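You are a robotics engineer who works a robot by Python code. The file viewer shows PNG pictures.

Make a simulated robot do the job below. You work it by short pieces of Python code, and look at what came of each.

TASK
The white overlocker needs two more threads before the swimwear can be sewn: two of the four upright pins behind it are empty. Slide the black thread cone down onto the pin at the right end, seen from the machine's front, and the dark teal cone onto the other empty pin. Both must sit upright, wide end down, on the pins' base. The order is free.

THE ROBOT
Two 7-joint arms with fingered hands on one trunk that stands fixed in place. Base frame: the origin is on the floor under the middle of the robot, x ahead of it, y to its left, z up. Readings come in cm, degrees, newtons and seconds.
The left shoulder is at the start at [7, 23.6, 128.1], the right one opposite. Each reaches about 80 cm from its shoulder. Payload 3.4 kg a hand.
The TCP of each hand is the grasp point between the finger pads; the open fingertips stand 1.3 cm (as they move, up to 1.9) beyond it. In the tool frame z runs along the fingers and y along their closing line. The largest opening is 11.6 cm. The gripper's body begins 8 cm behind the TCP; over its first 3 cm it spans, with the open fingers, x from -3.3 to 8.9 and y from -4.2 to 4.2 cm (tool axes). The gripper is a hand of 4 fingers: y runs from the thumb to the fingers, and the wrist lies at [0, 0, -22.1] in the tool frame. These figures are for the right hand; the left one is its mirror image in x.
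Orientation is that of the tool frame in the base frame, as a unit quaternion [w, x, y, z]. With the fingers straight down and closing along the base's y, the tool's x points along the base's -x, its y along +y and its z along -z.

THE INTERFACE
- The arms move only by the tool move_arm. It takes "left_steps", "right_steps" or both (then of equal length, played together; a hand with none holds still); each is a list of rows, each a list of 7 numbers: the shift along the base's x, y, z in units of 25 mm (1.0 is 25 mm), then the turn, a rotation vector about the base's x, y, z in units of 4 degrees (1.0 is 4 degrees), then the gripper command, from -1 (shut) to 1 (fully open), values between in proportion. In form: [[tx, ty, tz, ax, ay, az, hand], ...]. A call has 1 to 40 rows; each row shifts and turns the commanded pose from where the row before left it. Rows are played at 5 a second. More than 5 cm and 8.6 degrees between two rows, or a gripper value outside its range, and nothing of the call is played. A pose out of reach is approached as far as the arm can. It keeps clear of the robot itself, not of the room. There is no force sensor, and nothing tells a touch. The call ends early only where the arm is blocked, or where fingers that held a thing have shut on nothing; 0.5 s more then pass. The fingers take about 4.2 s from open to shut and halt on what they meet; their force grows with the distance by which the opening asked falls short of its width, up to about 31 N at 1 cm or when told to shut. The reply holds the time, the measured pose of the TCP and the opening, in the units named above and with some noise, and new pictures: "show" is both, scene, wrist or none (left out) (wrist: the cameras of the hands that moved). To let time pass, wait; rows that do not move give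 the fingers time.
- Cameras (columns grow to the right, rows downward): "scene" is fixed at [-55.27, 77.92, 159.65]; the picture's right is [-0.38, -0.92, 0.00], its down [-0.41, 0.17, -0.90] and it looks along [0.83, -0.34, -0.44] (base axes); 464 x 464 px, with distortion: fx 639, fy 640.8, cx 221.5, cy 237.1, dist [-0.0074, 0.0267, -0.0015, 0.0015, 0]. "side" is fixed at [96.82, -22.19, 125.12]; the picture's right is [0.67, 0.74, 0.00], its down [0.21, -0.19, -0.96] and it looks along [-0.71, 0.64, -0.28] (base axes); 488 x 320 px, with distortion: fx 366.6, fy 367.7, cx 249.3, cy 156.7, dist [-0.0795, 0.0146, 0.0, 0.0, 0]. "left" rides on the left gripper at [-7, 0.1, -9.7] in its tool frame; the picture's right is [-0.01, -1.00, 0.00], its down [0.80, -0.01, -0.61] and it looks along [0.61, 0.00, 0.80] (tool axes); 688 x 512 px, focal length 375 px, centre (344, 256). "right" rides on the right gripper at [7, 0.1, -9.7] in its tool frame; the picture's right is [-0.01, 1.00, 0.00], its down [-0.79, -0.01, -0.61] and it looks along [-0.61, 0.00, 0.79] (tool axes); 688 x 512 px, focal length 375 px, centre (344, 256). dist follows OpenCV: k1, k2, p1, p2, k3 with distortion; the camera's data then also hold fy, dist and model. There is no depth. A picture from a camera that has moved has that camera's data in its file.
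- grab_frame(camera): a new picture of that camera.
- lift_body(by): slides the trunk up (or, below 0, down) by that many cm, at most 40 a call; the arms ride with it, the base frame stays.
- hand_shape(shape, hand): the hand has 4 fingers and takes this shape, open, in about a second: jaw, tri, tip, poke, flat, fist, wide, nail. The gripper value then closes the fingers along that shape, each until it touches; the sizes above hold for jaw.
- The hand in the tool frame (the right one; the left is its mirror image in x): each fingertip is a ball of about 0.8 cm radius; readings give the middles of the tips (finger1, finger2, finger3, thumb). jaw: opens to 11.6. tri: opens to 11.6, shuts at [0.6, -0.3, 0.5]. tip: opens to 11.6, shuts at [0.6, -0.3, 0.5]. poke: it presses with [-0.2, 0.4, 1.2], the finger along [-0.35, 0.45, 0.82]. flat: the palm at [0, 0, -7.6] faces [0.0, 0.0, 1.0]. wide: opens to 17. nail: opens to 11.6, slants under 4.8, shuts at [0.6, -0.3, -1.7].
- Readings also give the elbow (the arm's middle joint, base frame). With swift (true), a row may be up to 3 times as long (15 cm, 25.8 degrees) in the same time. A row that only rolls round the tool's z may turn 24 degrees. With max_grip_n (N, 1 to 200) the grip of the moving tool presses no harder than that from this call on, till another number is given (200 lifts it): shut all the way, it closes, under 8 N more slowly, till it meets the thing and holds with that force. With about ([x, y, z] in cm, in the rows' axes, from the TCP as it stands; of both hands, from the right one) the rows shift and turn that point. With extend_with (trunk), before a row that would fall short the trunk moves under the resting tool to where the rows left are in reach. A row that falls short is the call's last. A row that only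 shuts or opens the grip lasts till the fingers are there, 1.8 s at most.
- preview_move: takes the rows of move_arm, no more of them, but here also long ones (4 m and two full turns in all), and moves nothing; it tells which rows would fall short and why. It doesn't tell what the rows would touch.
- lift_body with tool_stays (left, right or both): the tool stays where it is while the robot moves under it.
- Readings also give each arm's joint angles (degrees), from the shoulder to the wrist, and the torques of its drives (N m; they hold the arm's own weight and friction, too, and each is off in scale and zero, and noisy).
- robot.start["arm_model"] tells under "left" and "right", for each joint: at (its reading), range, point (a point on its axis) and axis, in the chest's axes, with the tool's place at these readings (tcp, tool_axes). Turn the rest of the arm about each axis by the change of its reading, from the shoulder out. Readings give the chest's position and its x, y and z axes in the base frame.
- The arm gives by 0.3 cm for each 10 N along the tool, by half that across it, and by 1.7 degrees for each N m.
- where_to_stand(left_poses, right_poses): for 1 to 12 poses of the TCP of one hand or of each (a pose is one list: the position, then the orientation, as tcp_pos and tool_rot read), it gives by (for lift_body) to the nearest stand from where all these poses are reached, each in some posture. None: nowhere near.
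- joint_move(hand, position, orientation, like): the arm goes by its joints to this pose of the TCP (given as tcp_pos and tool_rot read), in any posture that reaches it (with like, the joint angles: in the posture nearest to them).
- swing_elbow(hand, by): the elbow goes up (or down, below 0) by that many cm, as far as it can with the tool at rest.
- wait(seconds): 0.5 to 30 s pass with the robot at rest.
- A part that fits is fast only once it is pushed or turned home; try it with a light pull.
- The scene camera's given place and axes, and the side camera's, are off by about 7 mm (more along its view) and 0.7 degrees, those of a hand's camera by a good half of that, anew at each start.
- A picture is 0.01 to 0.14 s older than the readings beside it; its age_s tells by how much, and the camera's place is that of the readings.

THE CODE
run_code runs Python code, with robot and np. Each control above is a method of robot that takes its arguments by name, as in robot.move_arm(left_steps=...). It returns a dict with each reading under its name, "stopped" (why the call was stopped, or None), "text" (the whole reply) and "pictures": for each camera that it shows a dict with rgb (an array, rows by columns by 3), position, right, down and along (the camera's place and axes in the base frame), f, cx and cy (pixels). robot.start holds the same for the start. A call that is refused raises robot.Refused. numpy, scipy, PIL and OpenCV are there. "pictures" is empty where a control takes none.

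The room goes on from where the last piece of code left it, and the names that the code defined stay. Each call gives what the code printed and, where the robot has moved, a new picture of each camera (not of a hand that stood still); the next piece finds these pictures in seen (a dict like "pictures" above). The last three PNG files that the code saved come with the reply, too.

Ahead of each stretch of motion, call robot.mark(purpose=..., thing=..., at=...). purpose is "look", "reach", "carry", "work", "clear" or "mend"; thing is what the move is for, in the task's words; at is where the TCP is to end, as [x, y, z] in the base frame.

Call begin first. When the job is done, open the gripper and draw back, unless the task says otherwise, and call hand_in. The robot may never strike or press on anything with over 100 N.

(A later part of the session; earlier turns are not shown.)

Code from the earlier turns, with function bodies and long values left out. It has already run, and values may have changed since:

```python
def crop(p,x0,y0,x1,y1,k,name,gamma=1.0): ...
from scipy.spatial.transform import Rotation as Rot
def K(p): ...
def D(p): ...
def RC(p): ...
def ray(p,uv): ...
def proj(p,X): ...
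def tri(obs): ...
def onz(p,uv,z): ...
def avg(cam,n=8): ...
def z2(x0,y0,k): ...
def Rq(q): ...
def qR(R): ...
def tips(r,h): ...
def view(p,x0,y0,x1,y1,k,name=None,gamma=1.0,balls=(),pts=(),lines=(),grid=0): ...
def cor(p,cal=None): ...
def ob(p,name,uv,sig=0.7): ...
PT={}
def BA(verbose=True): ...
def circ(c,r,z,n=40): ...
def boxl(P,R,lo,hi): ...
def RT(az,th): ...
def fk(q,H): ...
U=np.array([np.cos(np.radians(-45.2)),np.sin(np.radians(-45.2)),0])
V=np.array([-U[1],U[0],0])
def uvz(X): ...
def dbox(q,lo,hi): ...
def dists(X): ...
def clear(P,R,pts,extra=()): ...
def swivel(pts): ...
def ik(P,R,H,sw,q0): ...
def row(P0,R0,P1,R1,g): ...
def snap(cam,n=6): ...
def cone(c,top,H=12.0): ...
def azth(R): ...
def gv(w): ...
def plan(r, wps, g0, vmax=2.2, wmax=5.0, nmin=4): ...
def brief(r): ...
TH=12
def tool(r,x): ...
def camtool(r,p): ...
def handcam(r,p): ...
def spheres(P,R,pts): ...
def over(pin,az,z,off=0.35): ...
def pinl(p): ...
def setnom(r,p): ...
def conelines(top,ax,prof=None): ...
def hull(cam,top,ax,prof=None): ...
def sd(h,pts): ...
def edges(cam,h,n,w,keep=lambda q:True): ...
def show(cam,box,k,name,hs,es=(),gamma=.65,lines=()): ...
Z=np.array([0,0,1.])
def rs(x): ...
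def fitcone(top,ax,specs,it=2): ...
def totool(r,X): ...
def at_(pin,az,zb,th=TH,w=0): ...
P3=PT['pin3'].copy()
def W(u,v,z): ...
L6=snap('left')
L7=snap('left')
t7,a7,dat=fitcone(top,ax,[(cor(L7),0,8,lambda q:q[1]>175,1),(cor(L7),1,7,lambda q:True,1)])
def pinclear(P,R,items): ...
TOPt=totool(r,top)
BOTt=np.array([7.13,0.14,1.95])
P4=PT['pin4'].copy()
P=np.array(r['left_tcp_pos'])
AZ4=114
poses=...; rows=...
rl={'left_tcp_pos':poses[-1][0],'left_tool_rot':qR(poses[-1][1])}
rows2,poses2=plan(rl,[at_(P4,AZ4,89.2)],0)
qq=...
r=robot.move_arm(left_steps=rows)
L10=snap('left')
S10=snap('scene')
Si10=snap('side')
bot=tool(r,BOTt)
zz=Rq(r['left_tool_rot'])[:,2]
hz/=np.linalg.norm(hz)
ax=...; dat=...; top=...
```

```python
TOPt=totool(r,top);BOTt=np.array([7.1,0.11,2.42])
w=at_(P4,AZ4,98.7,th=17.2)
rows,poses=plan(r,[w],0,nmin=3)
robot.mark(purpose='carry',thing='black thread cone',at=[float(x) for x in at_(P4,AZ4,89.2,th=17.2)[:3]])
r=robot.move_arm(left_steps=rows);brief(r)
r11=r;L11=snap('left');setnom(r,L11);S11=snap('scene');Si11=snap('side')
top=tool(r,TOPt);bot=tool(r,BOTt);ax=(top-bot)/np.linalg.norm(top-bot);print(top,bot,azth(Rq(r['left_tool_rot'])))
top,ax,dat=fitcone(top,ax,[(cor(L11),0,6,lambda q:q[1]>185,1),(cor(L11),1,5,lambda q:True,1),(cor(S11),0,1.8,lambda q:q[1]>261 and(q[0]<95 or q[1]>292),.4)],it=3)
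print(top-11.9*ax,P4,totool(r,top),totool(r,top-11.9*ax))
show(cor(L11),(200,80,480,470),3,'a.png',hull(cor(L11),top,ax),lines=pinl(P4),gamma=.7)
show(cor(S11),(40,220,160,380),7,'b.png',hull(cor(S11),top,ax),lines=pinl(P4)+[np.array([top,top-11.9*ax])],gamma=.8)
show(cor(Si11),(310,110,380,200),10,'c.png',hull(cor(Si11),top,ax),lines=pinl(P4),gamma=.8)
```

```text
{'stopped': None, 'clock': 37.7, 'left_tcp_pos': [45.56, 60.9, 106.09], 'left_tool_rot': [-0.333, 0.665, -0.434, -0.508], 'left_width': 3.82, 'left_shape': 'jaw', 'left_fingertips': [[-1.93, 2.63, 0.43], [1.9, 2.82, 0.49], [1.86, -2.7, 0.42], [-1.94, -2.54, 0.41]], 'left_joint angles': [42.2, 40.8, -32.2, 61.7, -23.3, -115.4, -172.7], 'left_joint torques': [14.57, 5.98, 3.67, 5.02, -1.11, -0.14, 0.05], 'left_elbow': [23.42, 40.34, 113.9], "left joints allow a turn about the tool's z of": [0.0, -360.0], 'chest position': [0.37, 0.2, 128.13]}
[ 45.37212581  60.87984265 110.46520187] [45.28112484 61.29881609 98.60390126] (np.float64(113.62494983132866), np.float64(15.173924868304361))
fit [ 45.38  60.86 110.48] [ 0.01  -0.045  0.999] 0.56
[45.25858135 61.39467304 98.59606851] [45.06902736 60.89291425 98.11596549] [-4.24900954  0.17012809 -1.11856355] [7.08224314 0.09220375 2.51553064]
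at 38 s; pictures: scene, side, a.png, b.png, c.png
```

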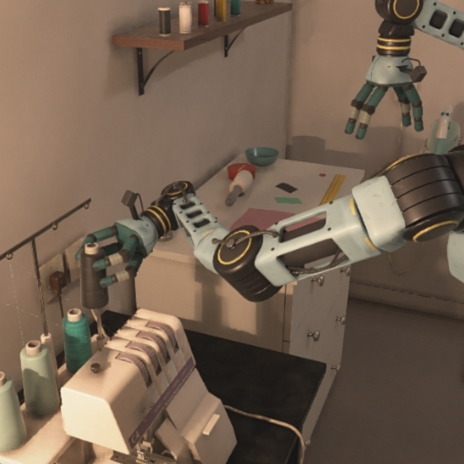

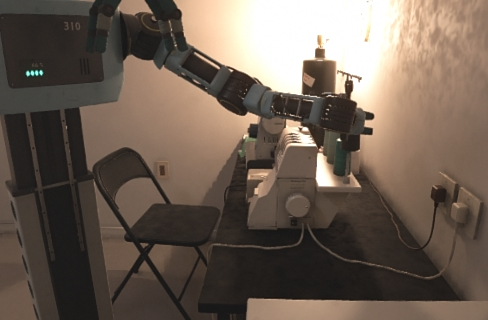

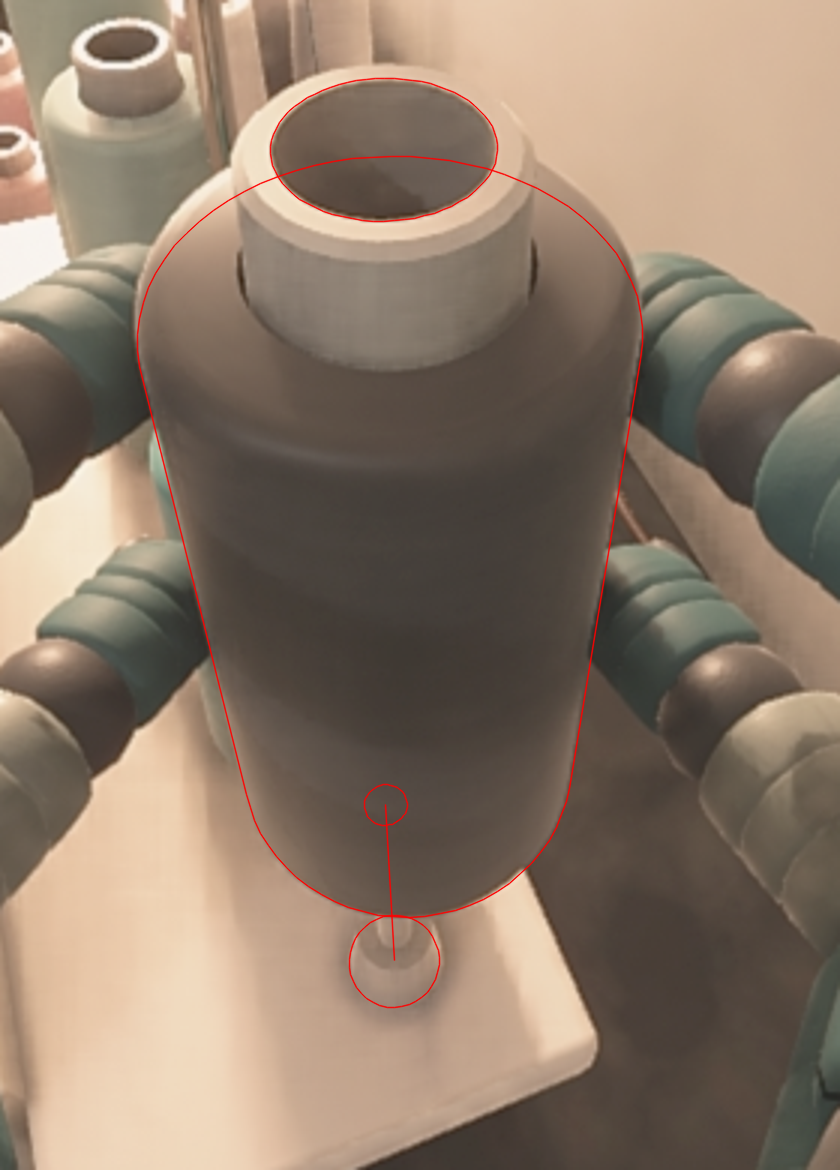

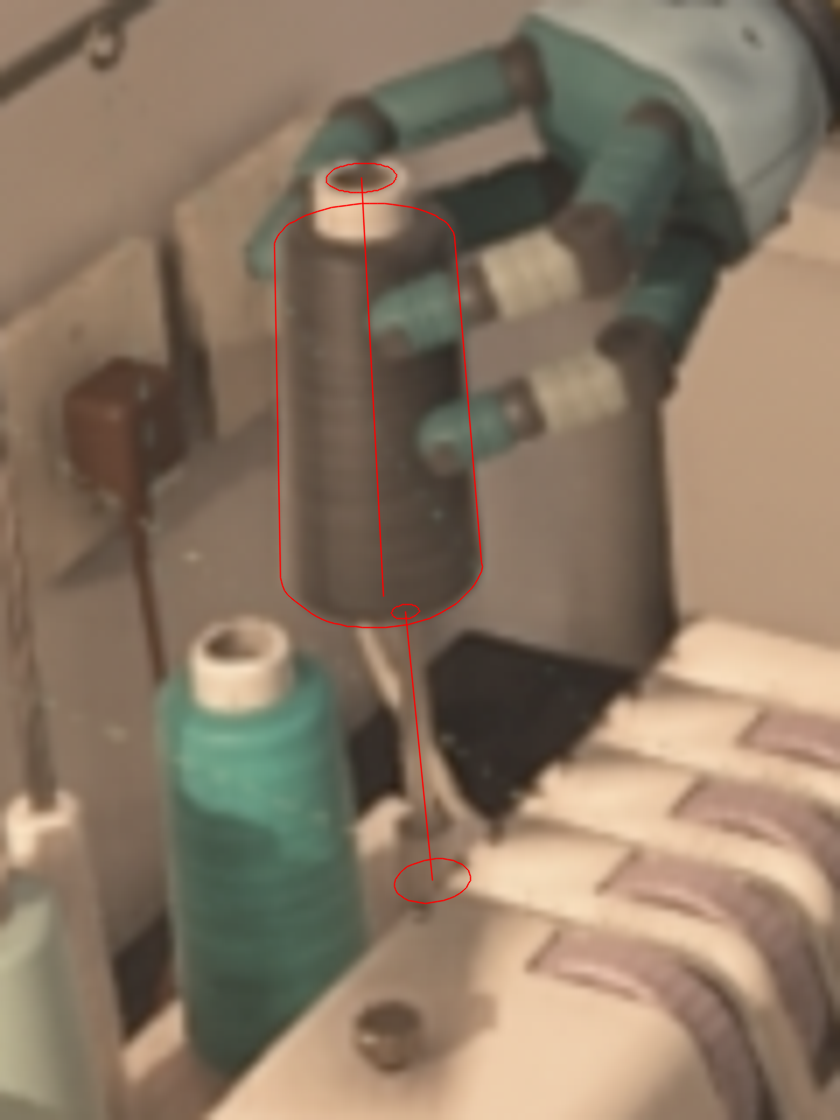

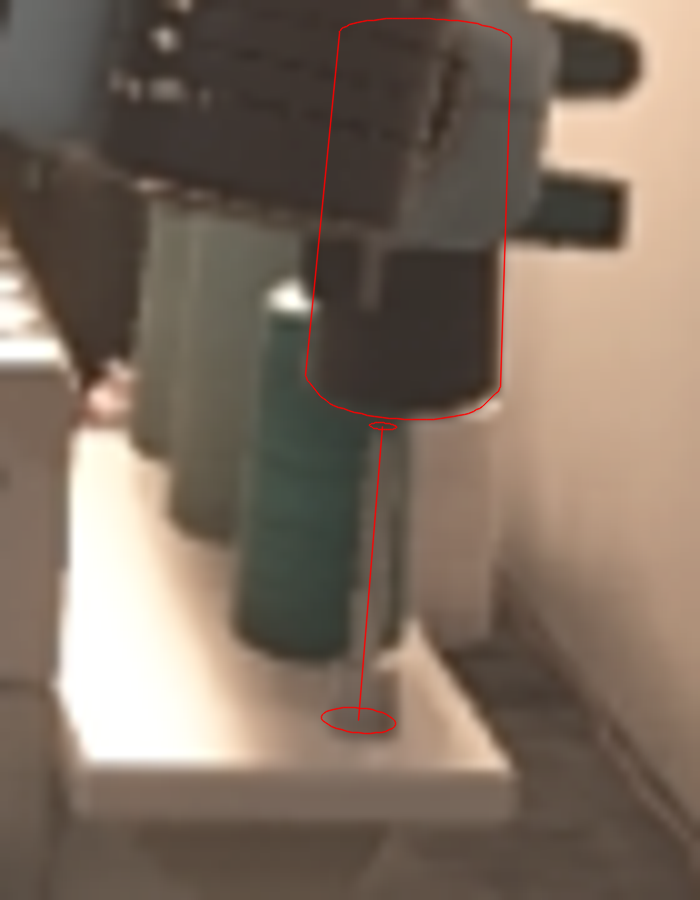

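```python
print(r['text'])
pv=robot.preview_move(left_steps=[[0,0,0,0,0,0,-1]]);print(pv['text'],pv.keys())
print(tips(r,'left').round(2))
print(robot.preview_move(left_steps=[[0,0,-2,0,0,0,-1]])['text'])
print((np.array(w[:3])+np.array(r['left_fingertips'])@RT(AZ4,17.2).T).round(2))
for az in (106,110,114):
  for H in (128.1,131):
    for sw in (-25,-35):
        w_=at_(P4,az,98.6,th=17.2);qq,cst=ik(np.array(w_[:3]),RT(az,17.2),H,sw,np.array(r['left_joint angles']))
        w_=at_(P4,az,89.2,th=17.2);q2,cst=ik(np.array(w_[:3]),RT(az,17.2),H,sw,qq)
        print(az,H,sw,qq.round(1),q2.round(0))
```

```text
clock: 37.7
left_tcp_pos: [45.56, 60.9, 106.09]
left_tool_rot: [-0.333, 0.665, -0.434, -0.508]
left_width: 3.82
left_shape: jaw
left_fingertips: [[-1.93, 2.63, 0.43], [1.9, 2.82, 0.49], [1.86, -2.7, 0.42], [-1.94, -2.54, 0.41]]
left_joint angles: [42.2, 40.8, -32.2, 61.7, -23.3, -115.4, -172.7]
left_joint torques: [14.57, 5.98, 3.67, 5.02, -1.11, -0.14, 0.05]
left_elbow: [23.42, 40.34, 113.9]
right_tcp_pos: [43.57, 3.75, 125.77]
right_tool_rot: [-0.001, 0.0, 1.0, -0.001]
right_width: 11.61
right_shape: jaw
right_fingertips: [[1.96, 6.57, 0.49], [-1.83, 6.63, 0.49], [-1.84, -6.58, 0.49], [1.78, -6.57, 0.55]]
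right_joint angles: [105.4, 3.9, -72.1, 74.9, 100.8, -111.9, -14.6]
right_joint torques: [11.28, 1.28, 5.14, -0.87, 0.22, 0.1, -0.18]
right_elbow: [33.42, -22.65, 136.09]
left joints allow a turn about the tool's z of: [0.0, -360.0]
trunk travel left (down, up): [-78.7, 15.3]
chest position: [0.37, 0.2, 128.13]
chest axes: [[1.0, 0.0, -0.0032], [0.0, 1.0, -0.0016], [0.0032, 0.0016, 1.0]]
every row is in reach
left fingertips at the last pose, as now bent (base frame): [[42.6, 60.6, 107.7], [42.8, 59.6, 104.1], [48.0, 61.8, 104.1], [47.4, 62.7, 107.8]] dict_keys(['stopped', 'text', 'every row is in reach', 'left fingertips at the last pose, as now bent (base frame)', 'pictures'])
[[ 42.78  60.69 107.84]
 [ 42.99  59.75 104.12]
 [ 48.07  61.91 104.19]
 [ 47.52  62.75 107.86]]
every row is in reach
left fingertips at the last pose, as now bent (base frame): [[42.6, 60.6, 102.7], [42.8, 59.6, 99.1], [48.0, 61.8, 99.1], [47.4, 62.7, 102.8]]
[[ 42.45  60.57 107.91]
 [ 42.72  59.51 104.24]
 [ 47.78  61.71 104.3 ]
 [ 47.18  62.66 107.93]]
106 128.1 -25 [  39.6   50.   -39.5   73.9  -10.8 -114.6 -170.1] [  38.   42.  -43.   58.  -12. -105. -160.]
106 128.1 -35 [  34.4   44.8  -27.9   73.9  -21.4 -113.  -176.1] [  34.   38.  -32.   58.  -22. -103. -164.]
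106 131 -25 [  38.3   47.9  -40.3   70.   -11.1 -112.  -166.9] [  38.   38.  -45.   50.  -12. -101. -157.]
106 131 -35 [  33.4   42.9  -28.8   70.   -21.6 -110.4 -172.5] [  35.   35.  -34.   50.  -22.  -99. -161.]
110 128.1 -25 [  43.8   48.1  -42.4   68.2   -9.7 -116.  -168.5] [  42.   39.  -46.   51.  -10. -105. -158.]
110 128.1 -35 [  38.7   43.4  -30.7   68.2  -20.6 -114.6 -174.2] [  38.   36.  -35.   51.  -20. -104. -162.]
110 131 -25 [  42.5   45.9  -43.1   64.1   -9.8 -113.2 -165.3] [  43.   35.  -47.   42.  -10. -100. -155.]
110 131 -35 [  37.8   41.4  -31.5   64.1  -20.5 -111.9 -170.6] [  40.   32.  -36.   42.  -20.  -99. -158.]
114 128.1 -25 [  47.8   46.   -45.1   62.    -8.6 -116.9 -166.9] [  47.   36.  -48.   42.   -8. -105. -157.]
114 128.1 -35 [  43.1   41.8  -33.4   62.   -19.6 -115.7 -172.2] [  44.   33.  -37.   42.  -19. -104. -160.]
114 131 -25 [  46.6   43.6  -45.7   57.5   -8.5 -113.9 -163.7] [  49.   30.  -50.   29.   -8.  -98. -153.]
114 131 -35 [  42.3   39.7  -34.2   57.5  -19.3 -112.8 -168.5] [  47.   28.  -40.   29.  -18.  -98. -156.]
at 38 s; pictures: scene, side
```

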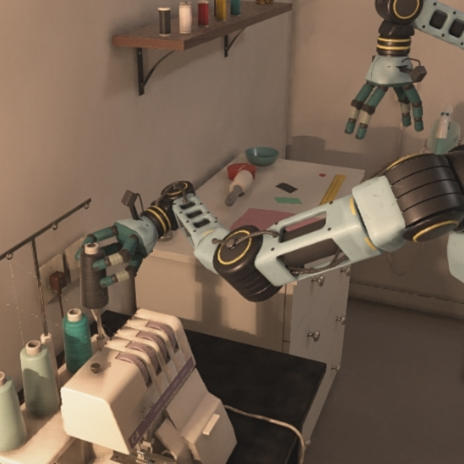

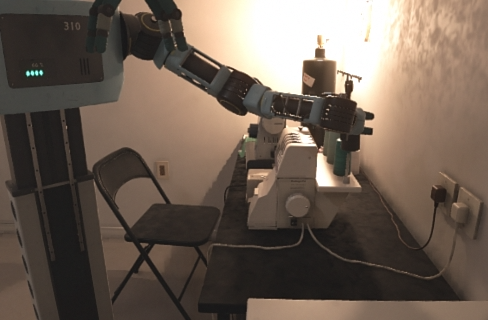

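```python
P=np.array(r['left_tcp_pos']);R=Rq(r['left_tool_rot']);B0=tool(r,BOTt)
rows=[]
for fr,dz,dth in [(.6,0,0),(1,-.1,0),(1,-.5,0),(1,-1.2,.1),(1,-2.1,.3),(1,-3,.55),(1,-3.9,.8),(1,-4.8,1),(1,-5.4,1.2),(1,-5.7,1.2)]:
    R1=Rot.from_rotvec(RT(114,15)[:,1]*np.radians(dth)).as_matrix()@Rq(r['left_tool_rot']);P1=B0+[-.15*fr,-.35*fr,dz]-R1@BOTt
    rows.append(row(P,R,P1,R1,-1));P,R=P1,R1
r=robot.move_arm(left_steps=rows);brief(r)
r12=r;L12=snap('left');setnom(r,L12);S12=snap('scene');Si12=snap('side')
top=tool(r,TOPt);bot=tool(r,BOTt);ax=(top-bot)/np.linalg.norm(top-bot);print(top,bot,azth(Rq(r['left_tool_rot'])))
top,ax,dat=fitcone(top,ax,[(cor(L12),0,6,lambda q:q[1]>185,1),(cor(L12),1,5,lambda q:True,1)],it=3)
print(top-11.9*ax,P4,totool(r,top),totool(r,top-11.9*ax))
show(cor(L12),(200,80,480,470),3,'a.png',hull(cor(L12),top,ax),lines=pinl(P4),gamma=.7)
show(cor(S12),(40,220,160,380),7,'b.png',hull(cor(S12),top,ax),lines=pinl(P4)+[np.array([top,top-11.9*ax])],gamma=.8)
show(cor(Si12),(310,110,380,200),10,'c.png',hull(cor(Si12),top,ax),lines=pinl(P4),gamma=.8)
```

```text
{'stopped': None, 'clock': 40.2, 'left_tcp_pos': [45.49, 60.72, 100.31], 'left_tool_rot': [-0.327, 0.673, -0.436, -0.5], 'left_width': 3.82, 'left_shape': 'jaw', 'left_fingertips': [[-1.93, 2.63, 0.43], [1.9, 2.82, 0.49], [1.86, -2.7, 0.42], [-1.94, -2.54, 0.41]], 'left_joint angles': [40.7, 36.4, -32.1, 52.9, -22.4, -109.5, -165.9], 'left_joint torques': [14.8, 6.57, 3.25, 5.05, -1.14, -0.33, 0.06], 'left_elbow': [23.66, 38.45, 112.21], "left joints allow a turn about the tool's z of": [10.0, -350.0], 'chest position': [0.37, 0.2, 128.13]}
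[ 45.24848579  60.79625156 104.68195048] [45.30116583 60.95064721 92.81402485] (np.float64(113.87831252017108), np.float64(16.625159876086))
fit [ 45.23  60.83 104.65] [-0.002 -0.019  1.   ] 0.3
[45.25164705 61.05573476 92.75710135] [45.06902736 60.89291425 98.11596549] [-4.22202476  0.17789905 -1.04891014] [7.12130379 0.11283349 2.54756923]
at 40 s; pictures: scene, left, side, a.png, b.png, c.png
```

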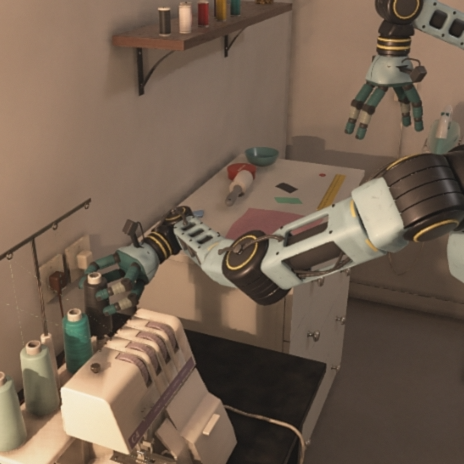

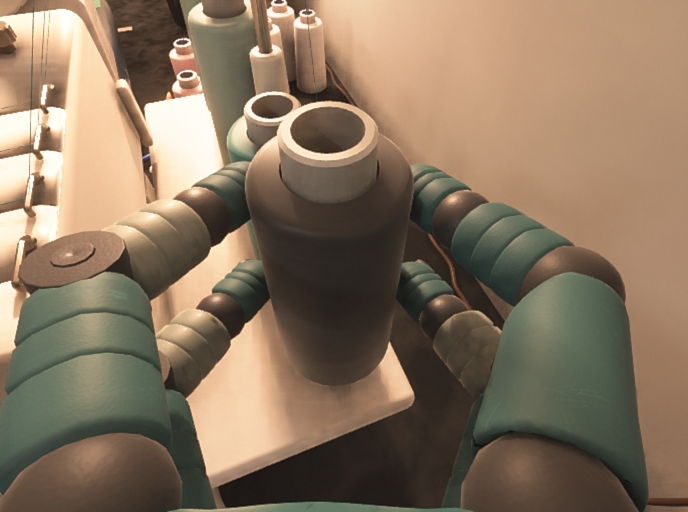

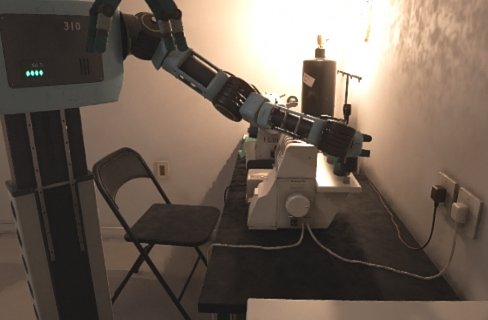

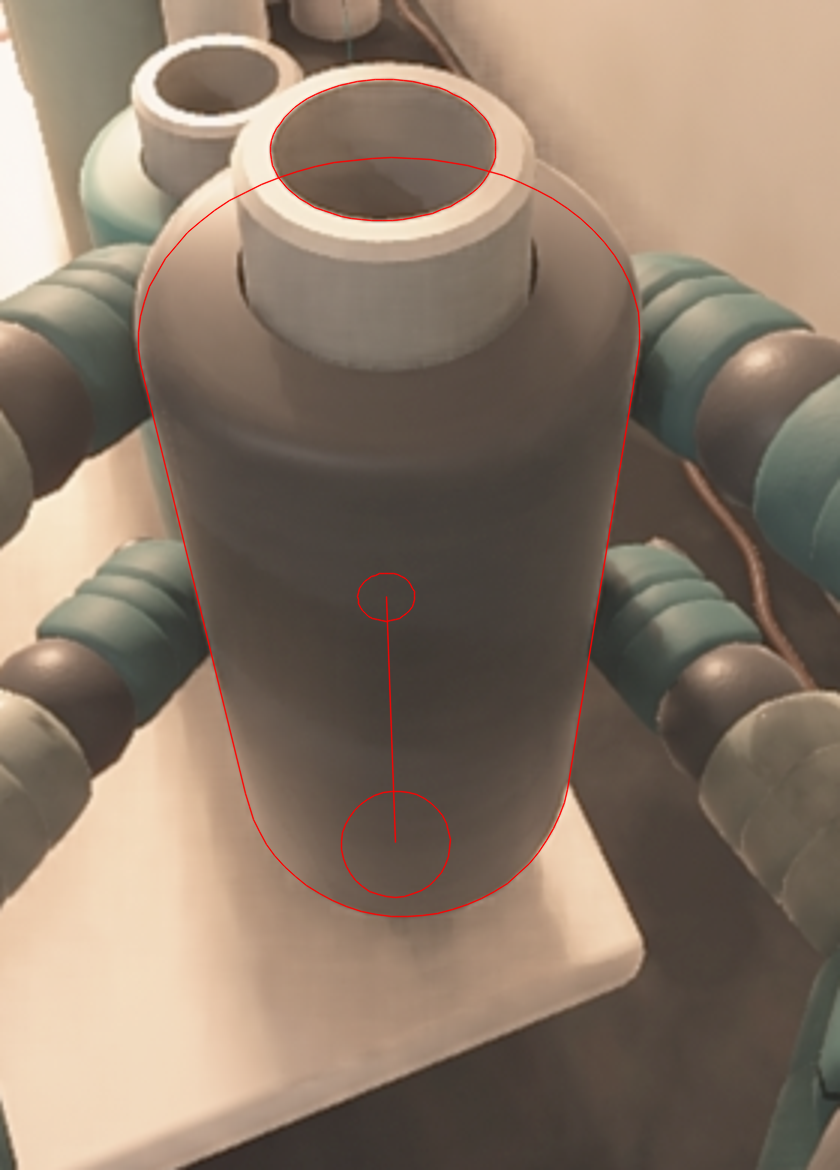

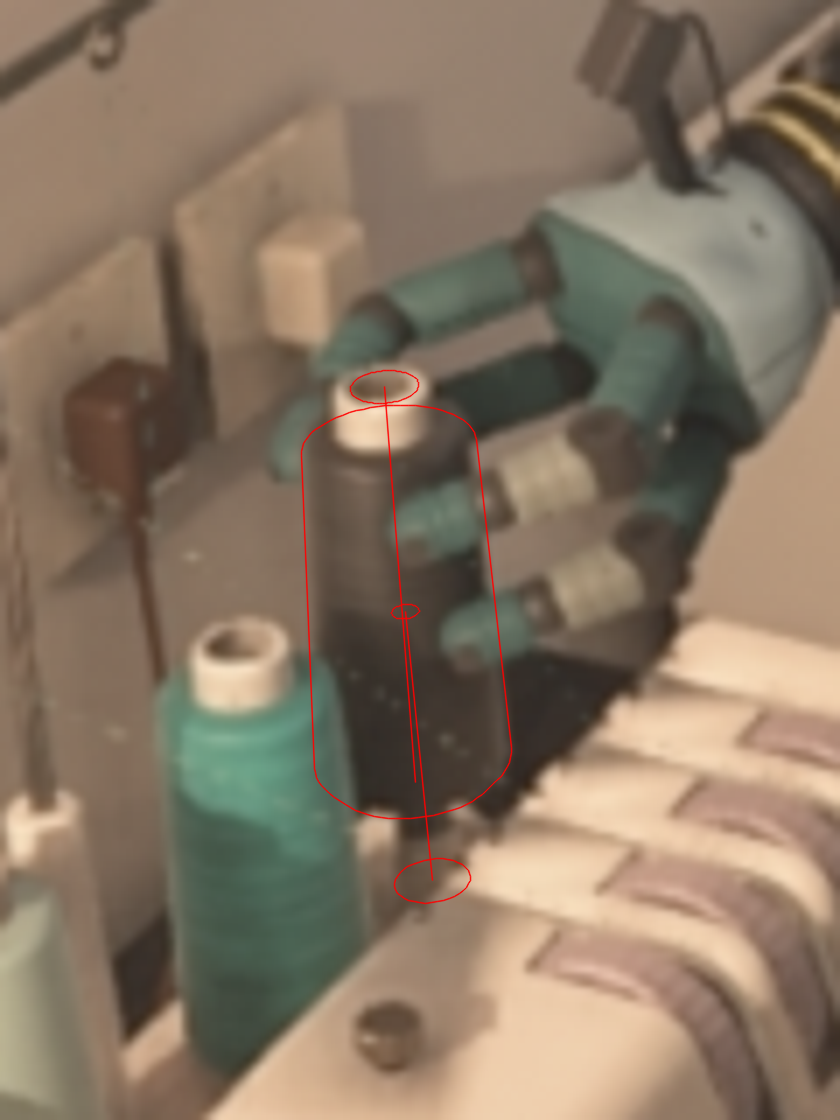

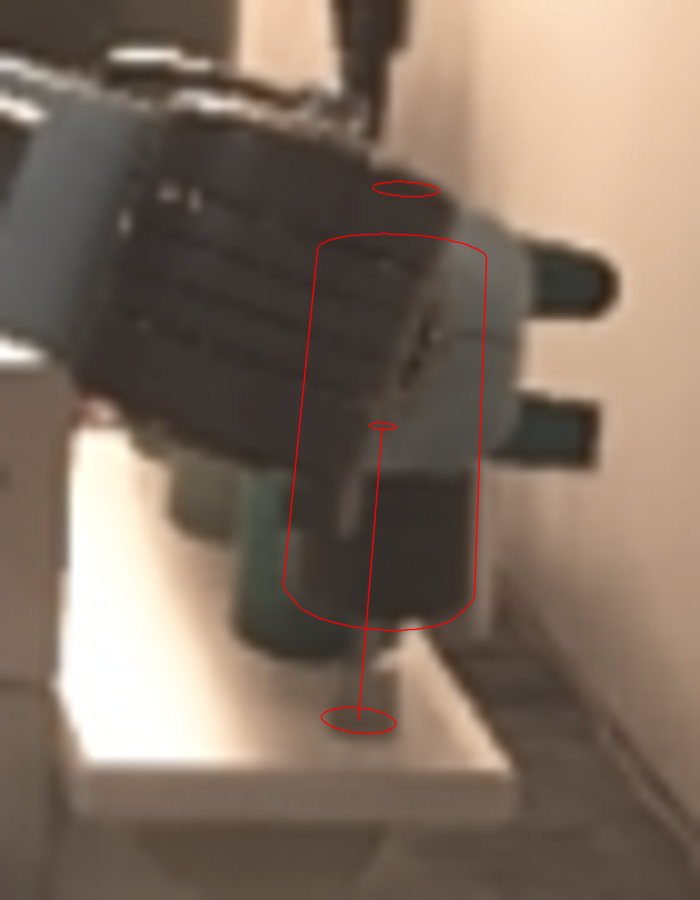

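```python
P=np.array(r['left_tcp_pos']);R=Rq(r['left_tool_rot']);B0=tool(r,BOTt)
rows=[]
for fr,dz,dth in [(.6,-.3,.1),(1,-.9,.2),(1,-1.6,.3),(1,-2.3,.4),(1,-2.9,.5),(1,-3.35,.5),(1,-3.6,.5)]:
    R1=Rot.from_rotvec(RT(114,15)[:,1]*np.radians(dth)).as_matrix()@Rq(r['left_tool_rot']);P1=B0+[-.14*fr,-.1*fr,dz]-R1@BOTt
    rows.append(row(P,R,P1,R1,-1));P,R=P1,R1
r=robot.move_arm(left_steps=rows);brief(r)
r13=r;L13=snap('left');setnom(r,L13);S13=snap('scene');Si13=snap('side')
top=tool(r,TOPt);bot=tool(r,BOTt);ax=(top-bot)/np.linalg.norm(top-bot);print(top,bot,azth(Rq(r['left_tool_rot'])))
top,ax,dat=fitcone(top,ax,[(cor(L13),0,6,lambda q:q[1]>185,1),(cor(L13),1,5,lambda q:True,1)],it=3)
print(top-11.9*ax,P4,totool(r,top),totool(r,top-11.9*ax),clear(r['left_tcp_pos'],Rq(r['left_tool_rot']),None)[:2])
view(cor(L13),200,80,480,470,3,'a.png',.7)
show(cor(Si13),(310,110,380,200),10,'c.png',hull(cor(Si13),top,ax),gamma=.8)
```

```text
{'stopped': None, 'clock': 42.1, 'left_tcp_pos': [45.25, 60.77, 96.66], 'left_tool_rot': [-0.327, 0.672, -0.436, -0.501], 'left_width': 3.82, 'left_shape': 'jaw', 'left_fingertips': [[-1.93, 2.63, 0.43], [1.9, 2.82, 0.49], [1.86, -2.7, 0.42], [-1.94, -2.54, 0.41]], 'left_joint angles': [41.3, 32.9, -32.9, 44.4, -22.8, -104.7, -161.3], 'left_joint torques': [15.3, 4.82, 2.39, 4.29, -0.88, -0.17, 0.06], 'left_elbow': [24.42, 37.15, 111.67], "left joints allow a turn about the tool's z of": [10.0, -340.0], 'chest position': [0.35, 0.18, 128.13]}
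[ 45.01876131  60.83962954 101.03261647] [45.04362894 61.01213103 89.16484933] (np.float64(113.89184070025566), np.float64(16.4907595225892))
fit [ 45.    60.87 101.  ] [ 0.    -0.018  1.   ] 0.23
[44.99696601 61.08152459 89.10673332] [45.06902736 60.89291425 98.11596549] [-4.22096593  0.1762703  -1.0497152 ] [7.13231069 0.12464751 2.51545594] [(1.0, 'knuckle', 'mach'), (1.3, 'knuckle', 'mach')]
at 42 s; pictures: scene, left, side, a.png, c.png
```

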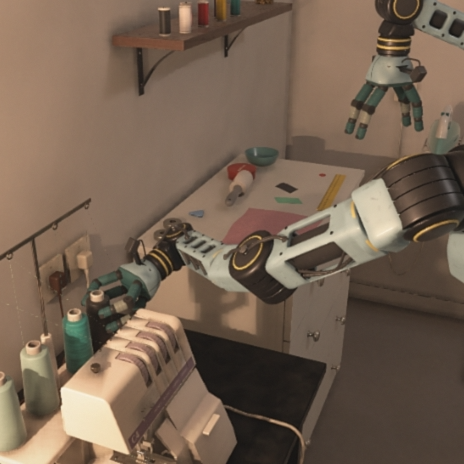

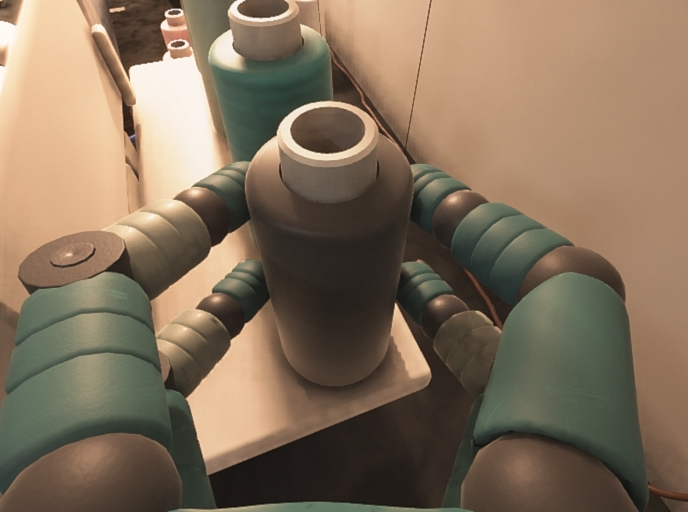

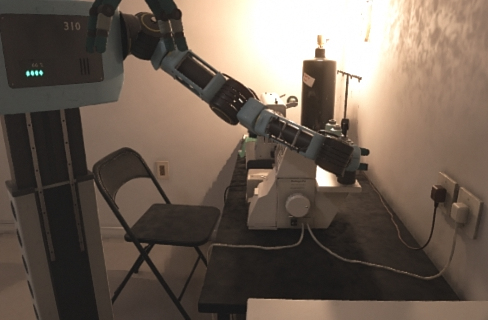

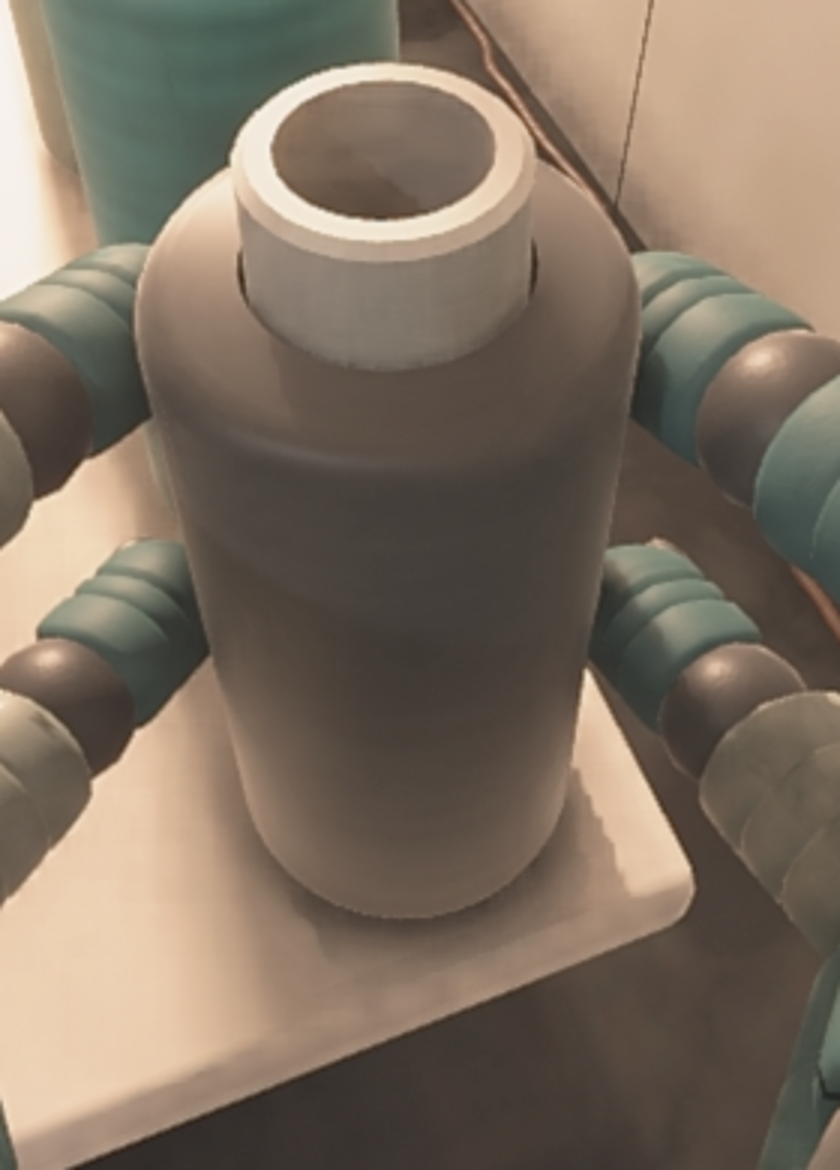

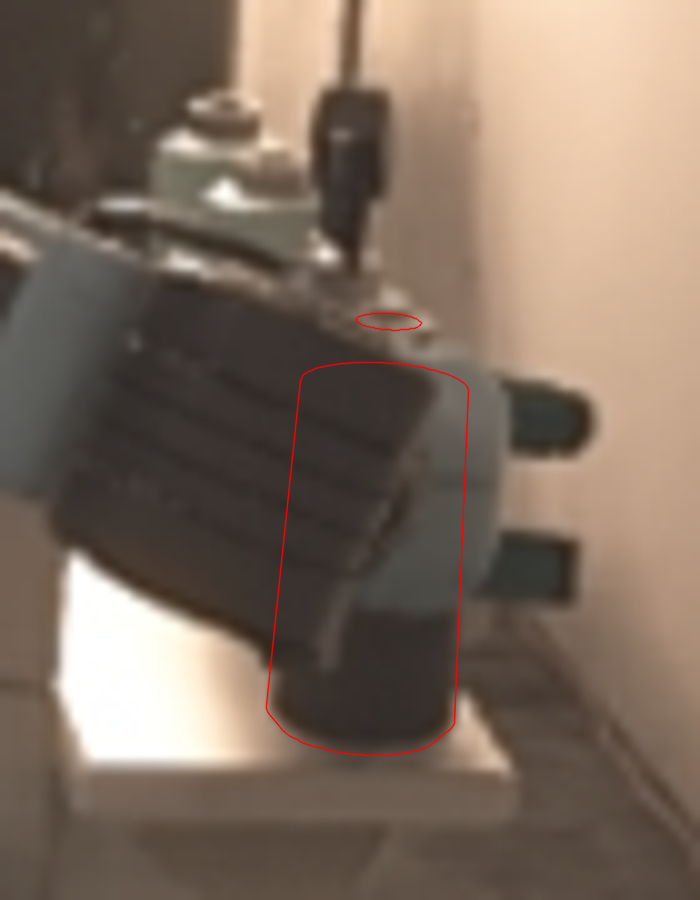

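```python
P=np.array(r['left_tcp_pos'])
wps=[list(P+U*1.2-V*.3+Z*3.5)+[113,16.5,6.4],list(P+U*5-V*1.2+Z*6)+[104,16,7],[54,47,104,76,16,11.6]]
rows,poses=plan(r,wps,6.4,vmax=2.0,wmax=5)
rows=[[0,0,0,0,0,0,gv(6.4)]]+rows
print([(clear(Pp,R,None)[0][0],pinclear(Pp,R,[('teal',t7,2.3),('black',top,2.3)])[0]) for Pp,R in poses])
pv=robot.preview_move(left_steps=rows);print(pv['text'])
if 'every row' in pv['text']:
    robot.mark(purpose='clear',thing='black thread cone',at=[54,47,104])
    r=robot.move_arm(left_steps=rows);brief(r)
    L14=snap('left');setnom(r,L14);S14=snap('scene');Si14=snap('side')
    hs=lambda cam:[h for p in(P3,P4) for h in hull(cam,np.array([p[0],p[1],101.1]),Z)]
    view(cor(L14),0,40,330,380,3,'a.png',.7)
    show(cor(S14),(0,270,150,450),6,'b.png',hs(cor(S14)),gamma=.8)
    show(cor(Si14),(300,110,380,200),10,'c.png',hs(cor(Si14)),gamma=.7)
```

```text
[(1.0, 0.6), (1.5, 0.6), (1.9, 0.6), (2.6, 1.0), (3.0, 1.7), (3.5, 2.7), (4.4, 3.9), (5.6, 5.2), (7.0, 6.6), (8.5, 8.1), (9.8, 9.5), (10.8, 10.4), (11.3, 10.9)]
every row is in reach
left fingertips at the last pose, as now bent (base frame): [[51.6, 48.7, 105.7], [51.1, 47.7, 102.1], [56.5, 46.2, 102.1], [56.6, 47.3, 105.7]]
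{'stopped': None, 'clock': 46.2, 'left_tcp_pos': [54.0, 46.95, 104.05], 'left_tool_rot': [0.472, -0.492, 0.631, 0.369], 'left_width': 11.58, 'left_shape': 'jaw', 'left_fingertips': [[-1.87, 6.59, 0.45], [1.96, 6.55, 0.53], [1.87, -6.59, 0.55], [-1.81, -6.53, 0.47]], 'left_joint angles': [39.6, 44.3, -51.6, 89.7, -15.7, -108.3, -172.6], 'left_joint torques': [13.46, 4.42, 5.15, 4.24, -0.88, -0.07, 0.01], 'left_elbow': [21.76, 41.44, 113.11], "left joints allow a turn about the tool's z of": [40.0, -360.0], 'chest position': [0.37, 0.13, 128.05]}
at 46 s; pictures: scene, left, side, a.png, b.png, c.png
```

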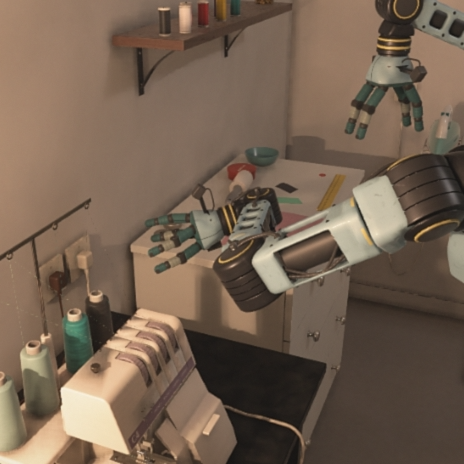

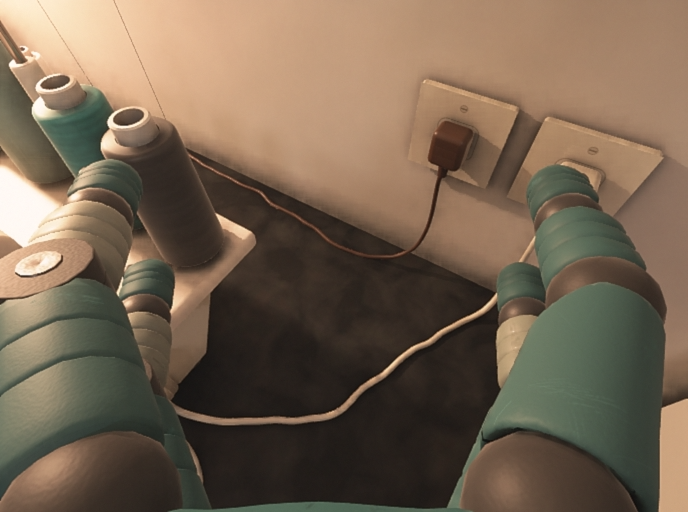

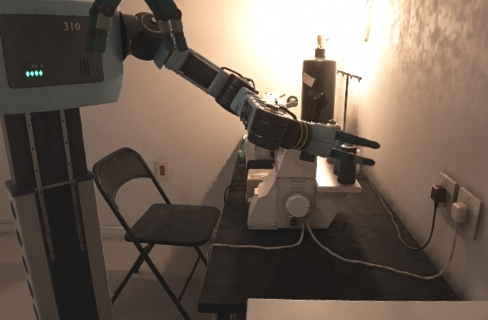

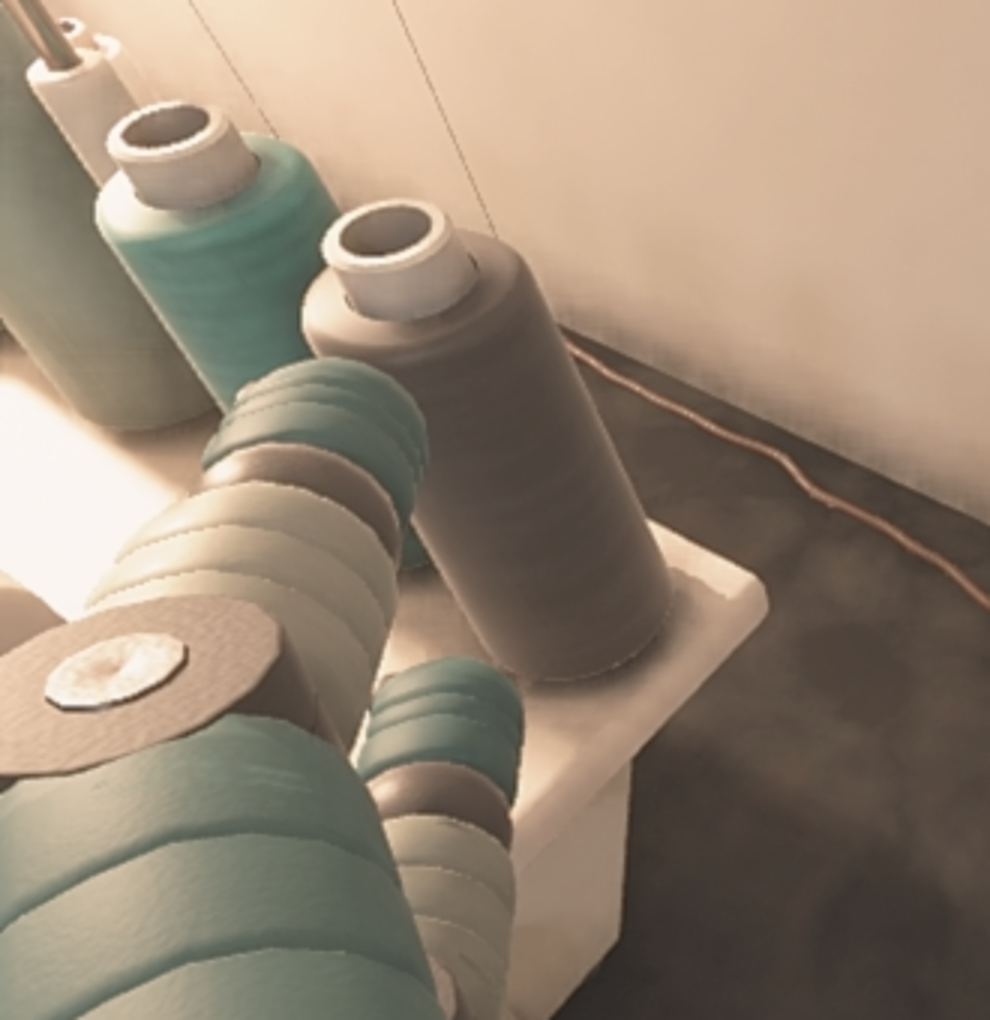

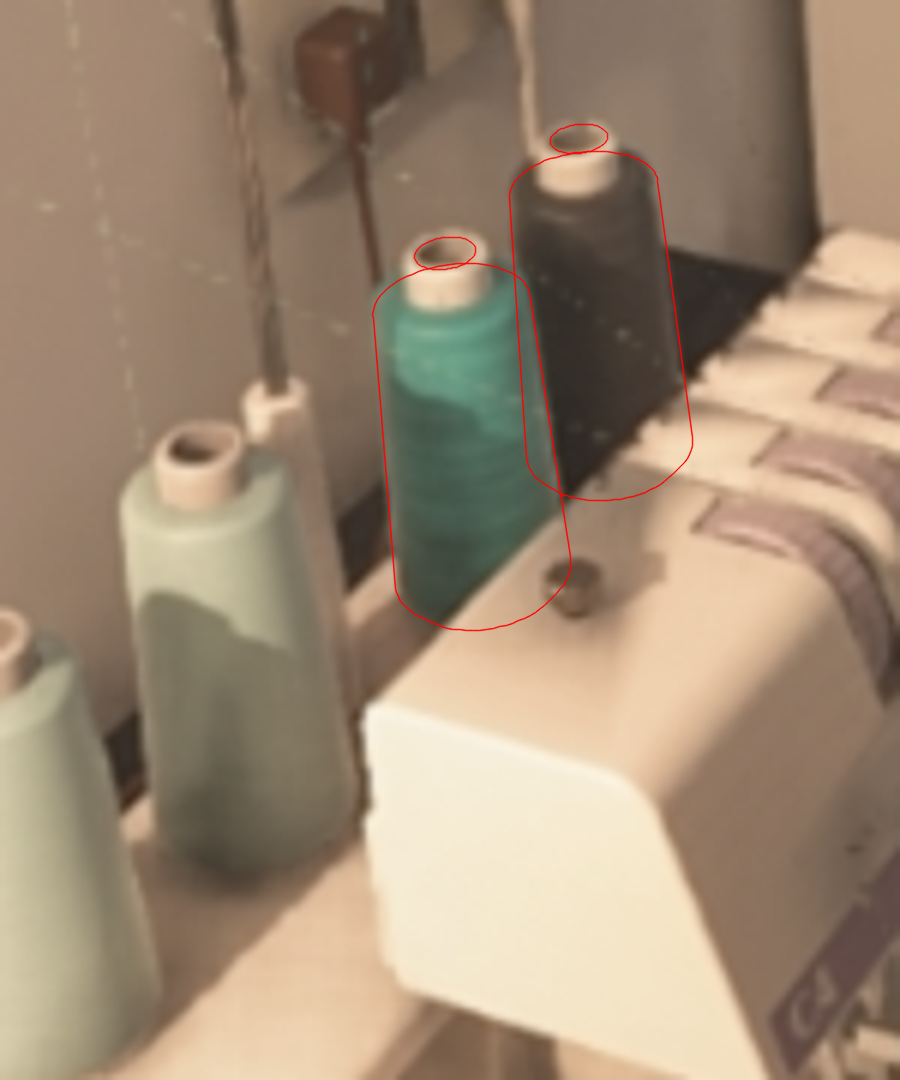

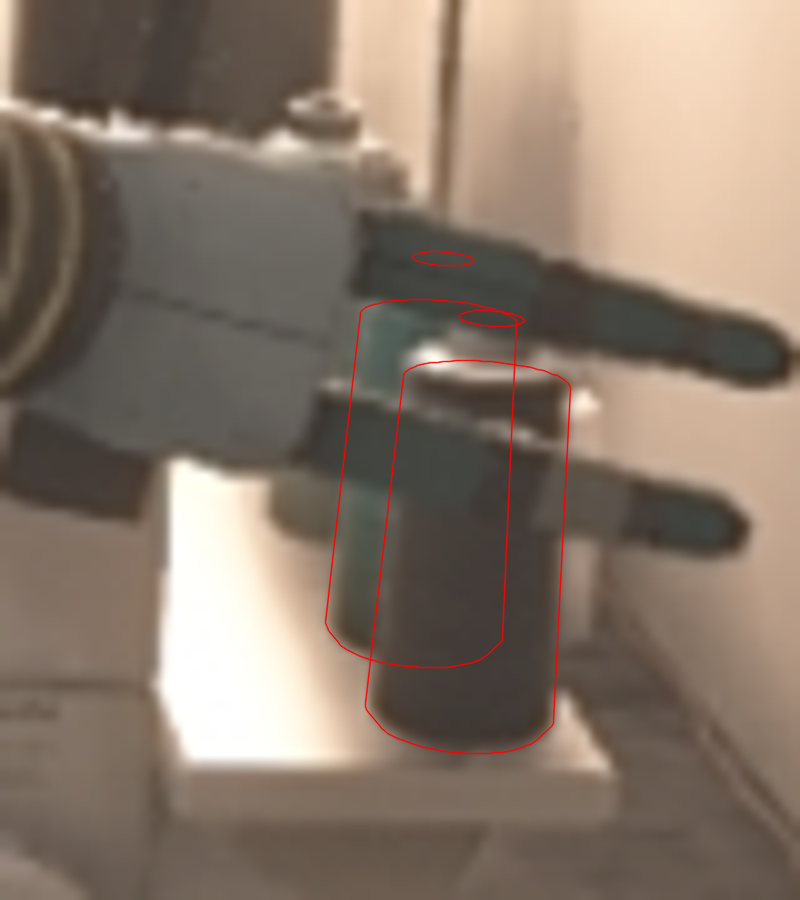

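Request:
hand_in()

```text
Handed in.
```

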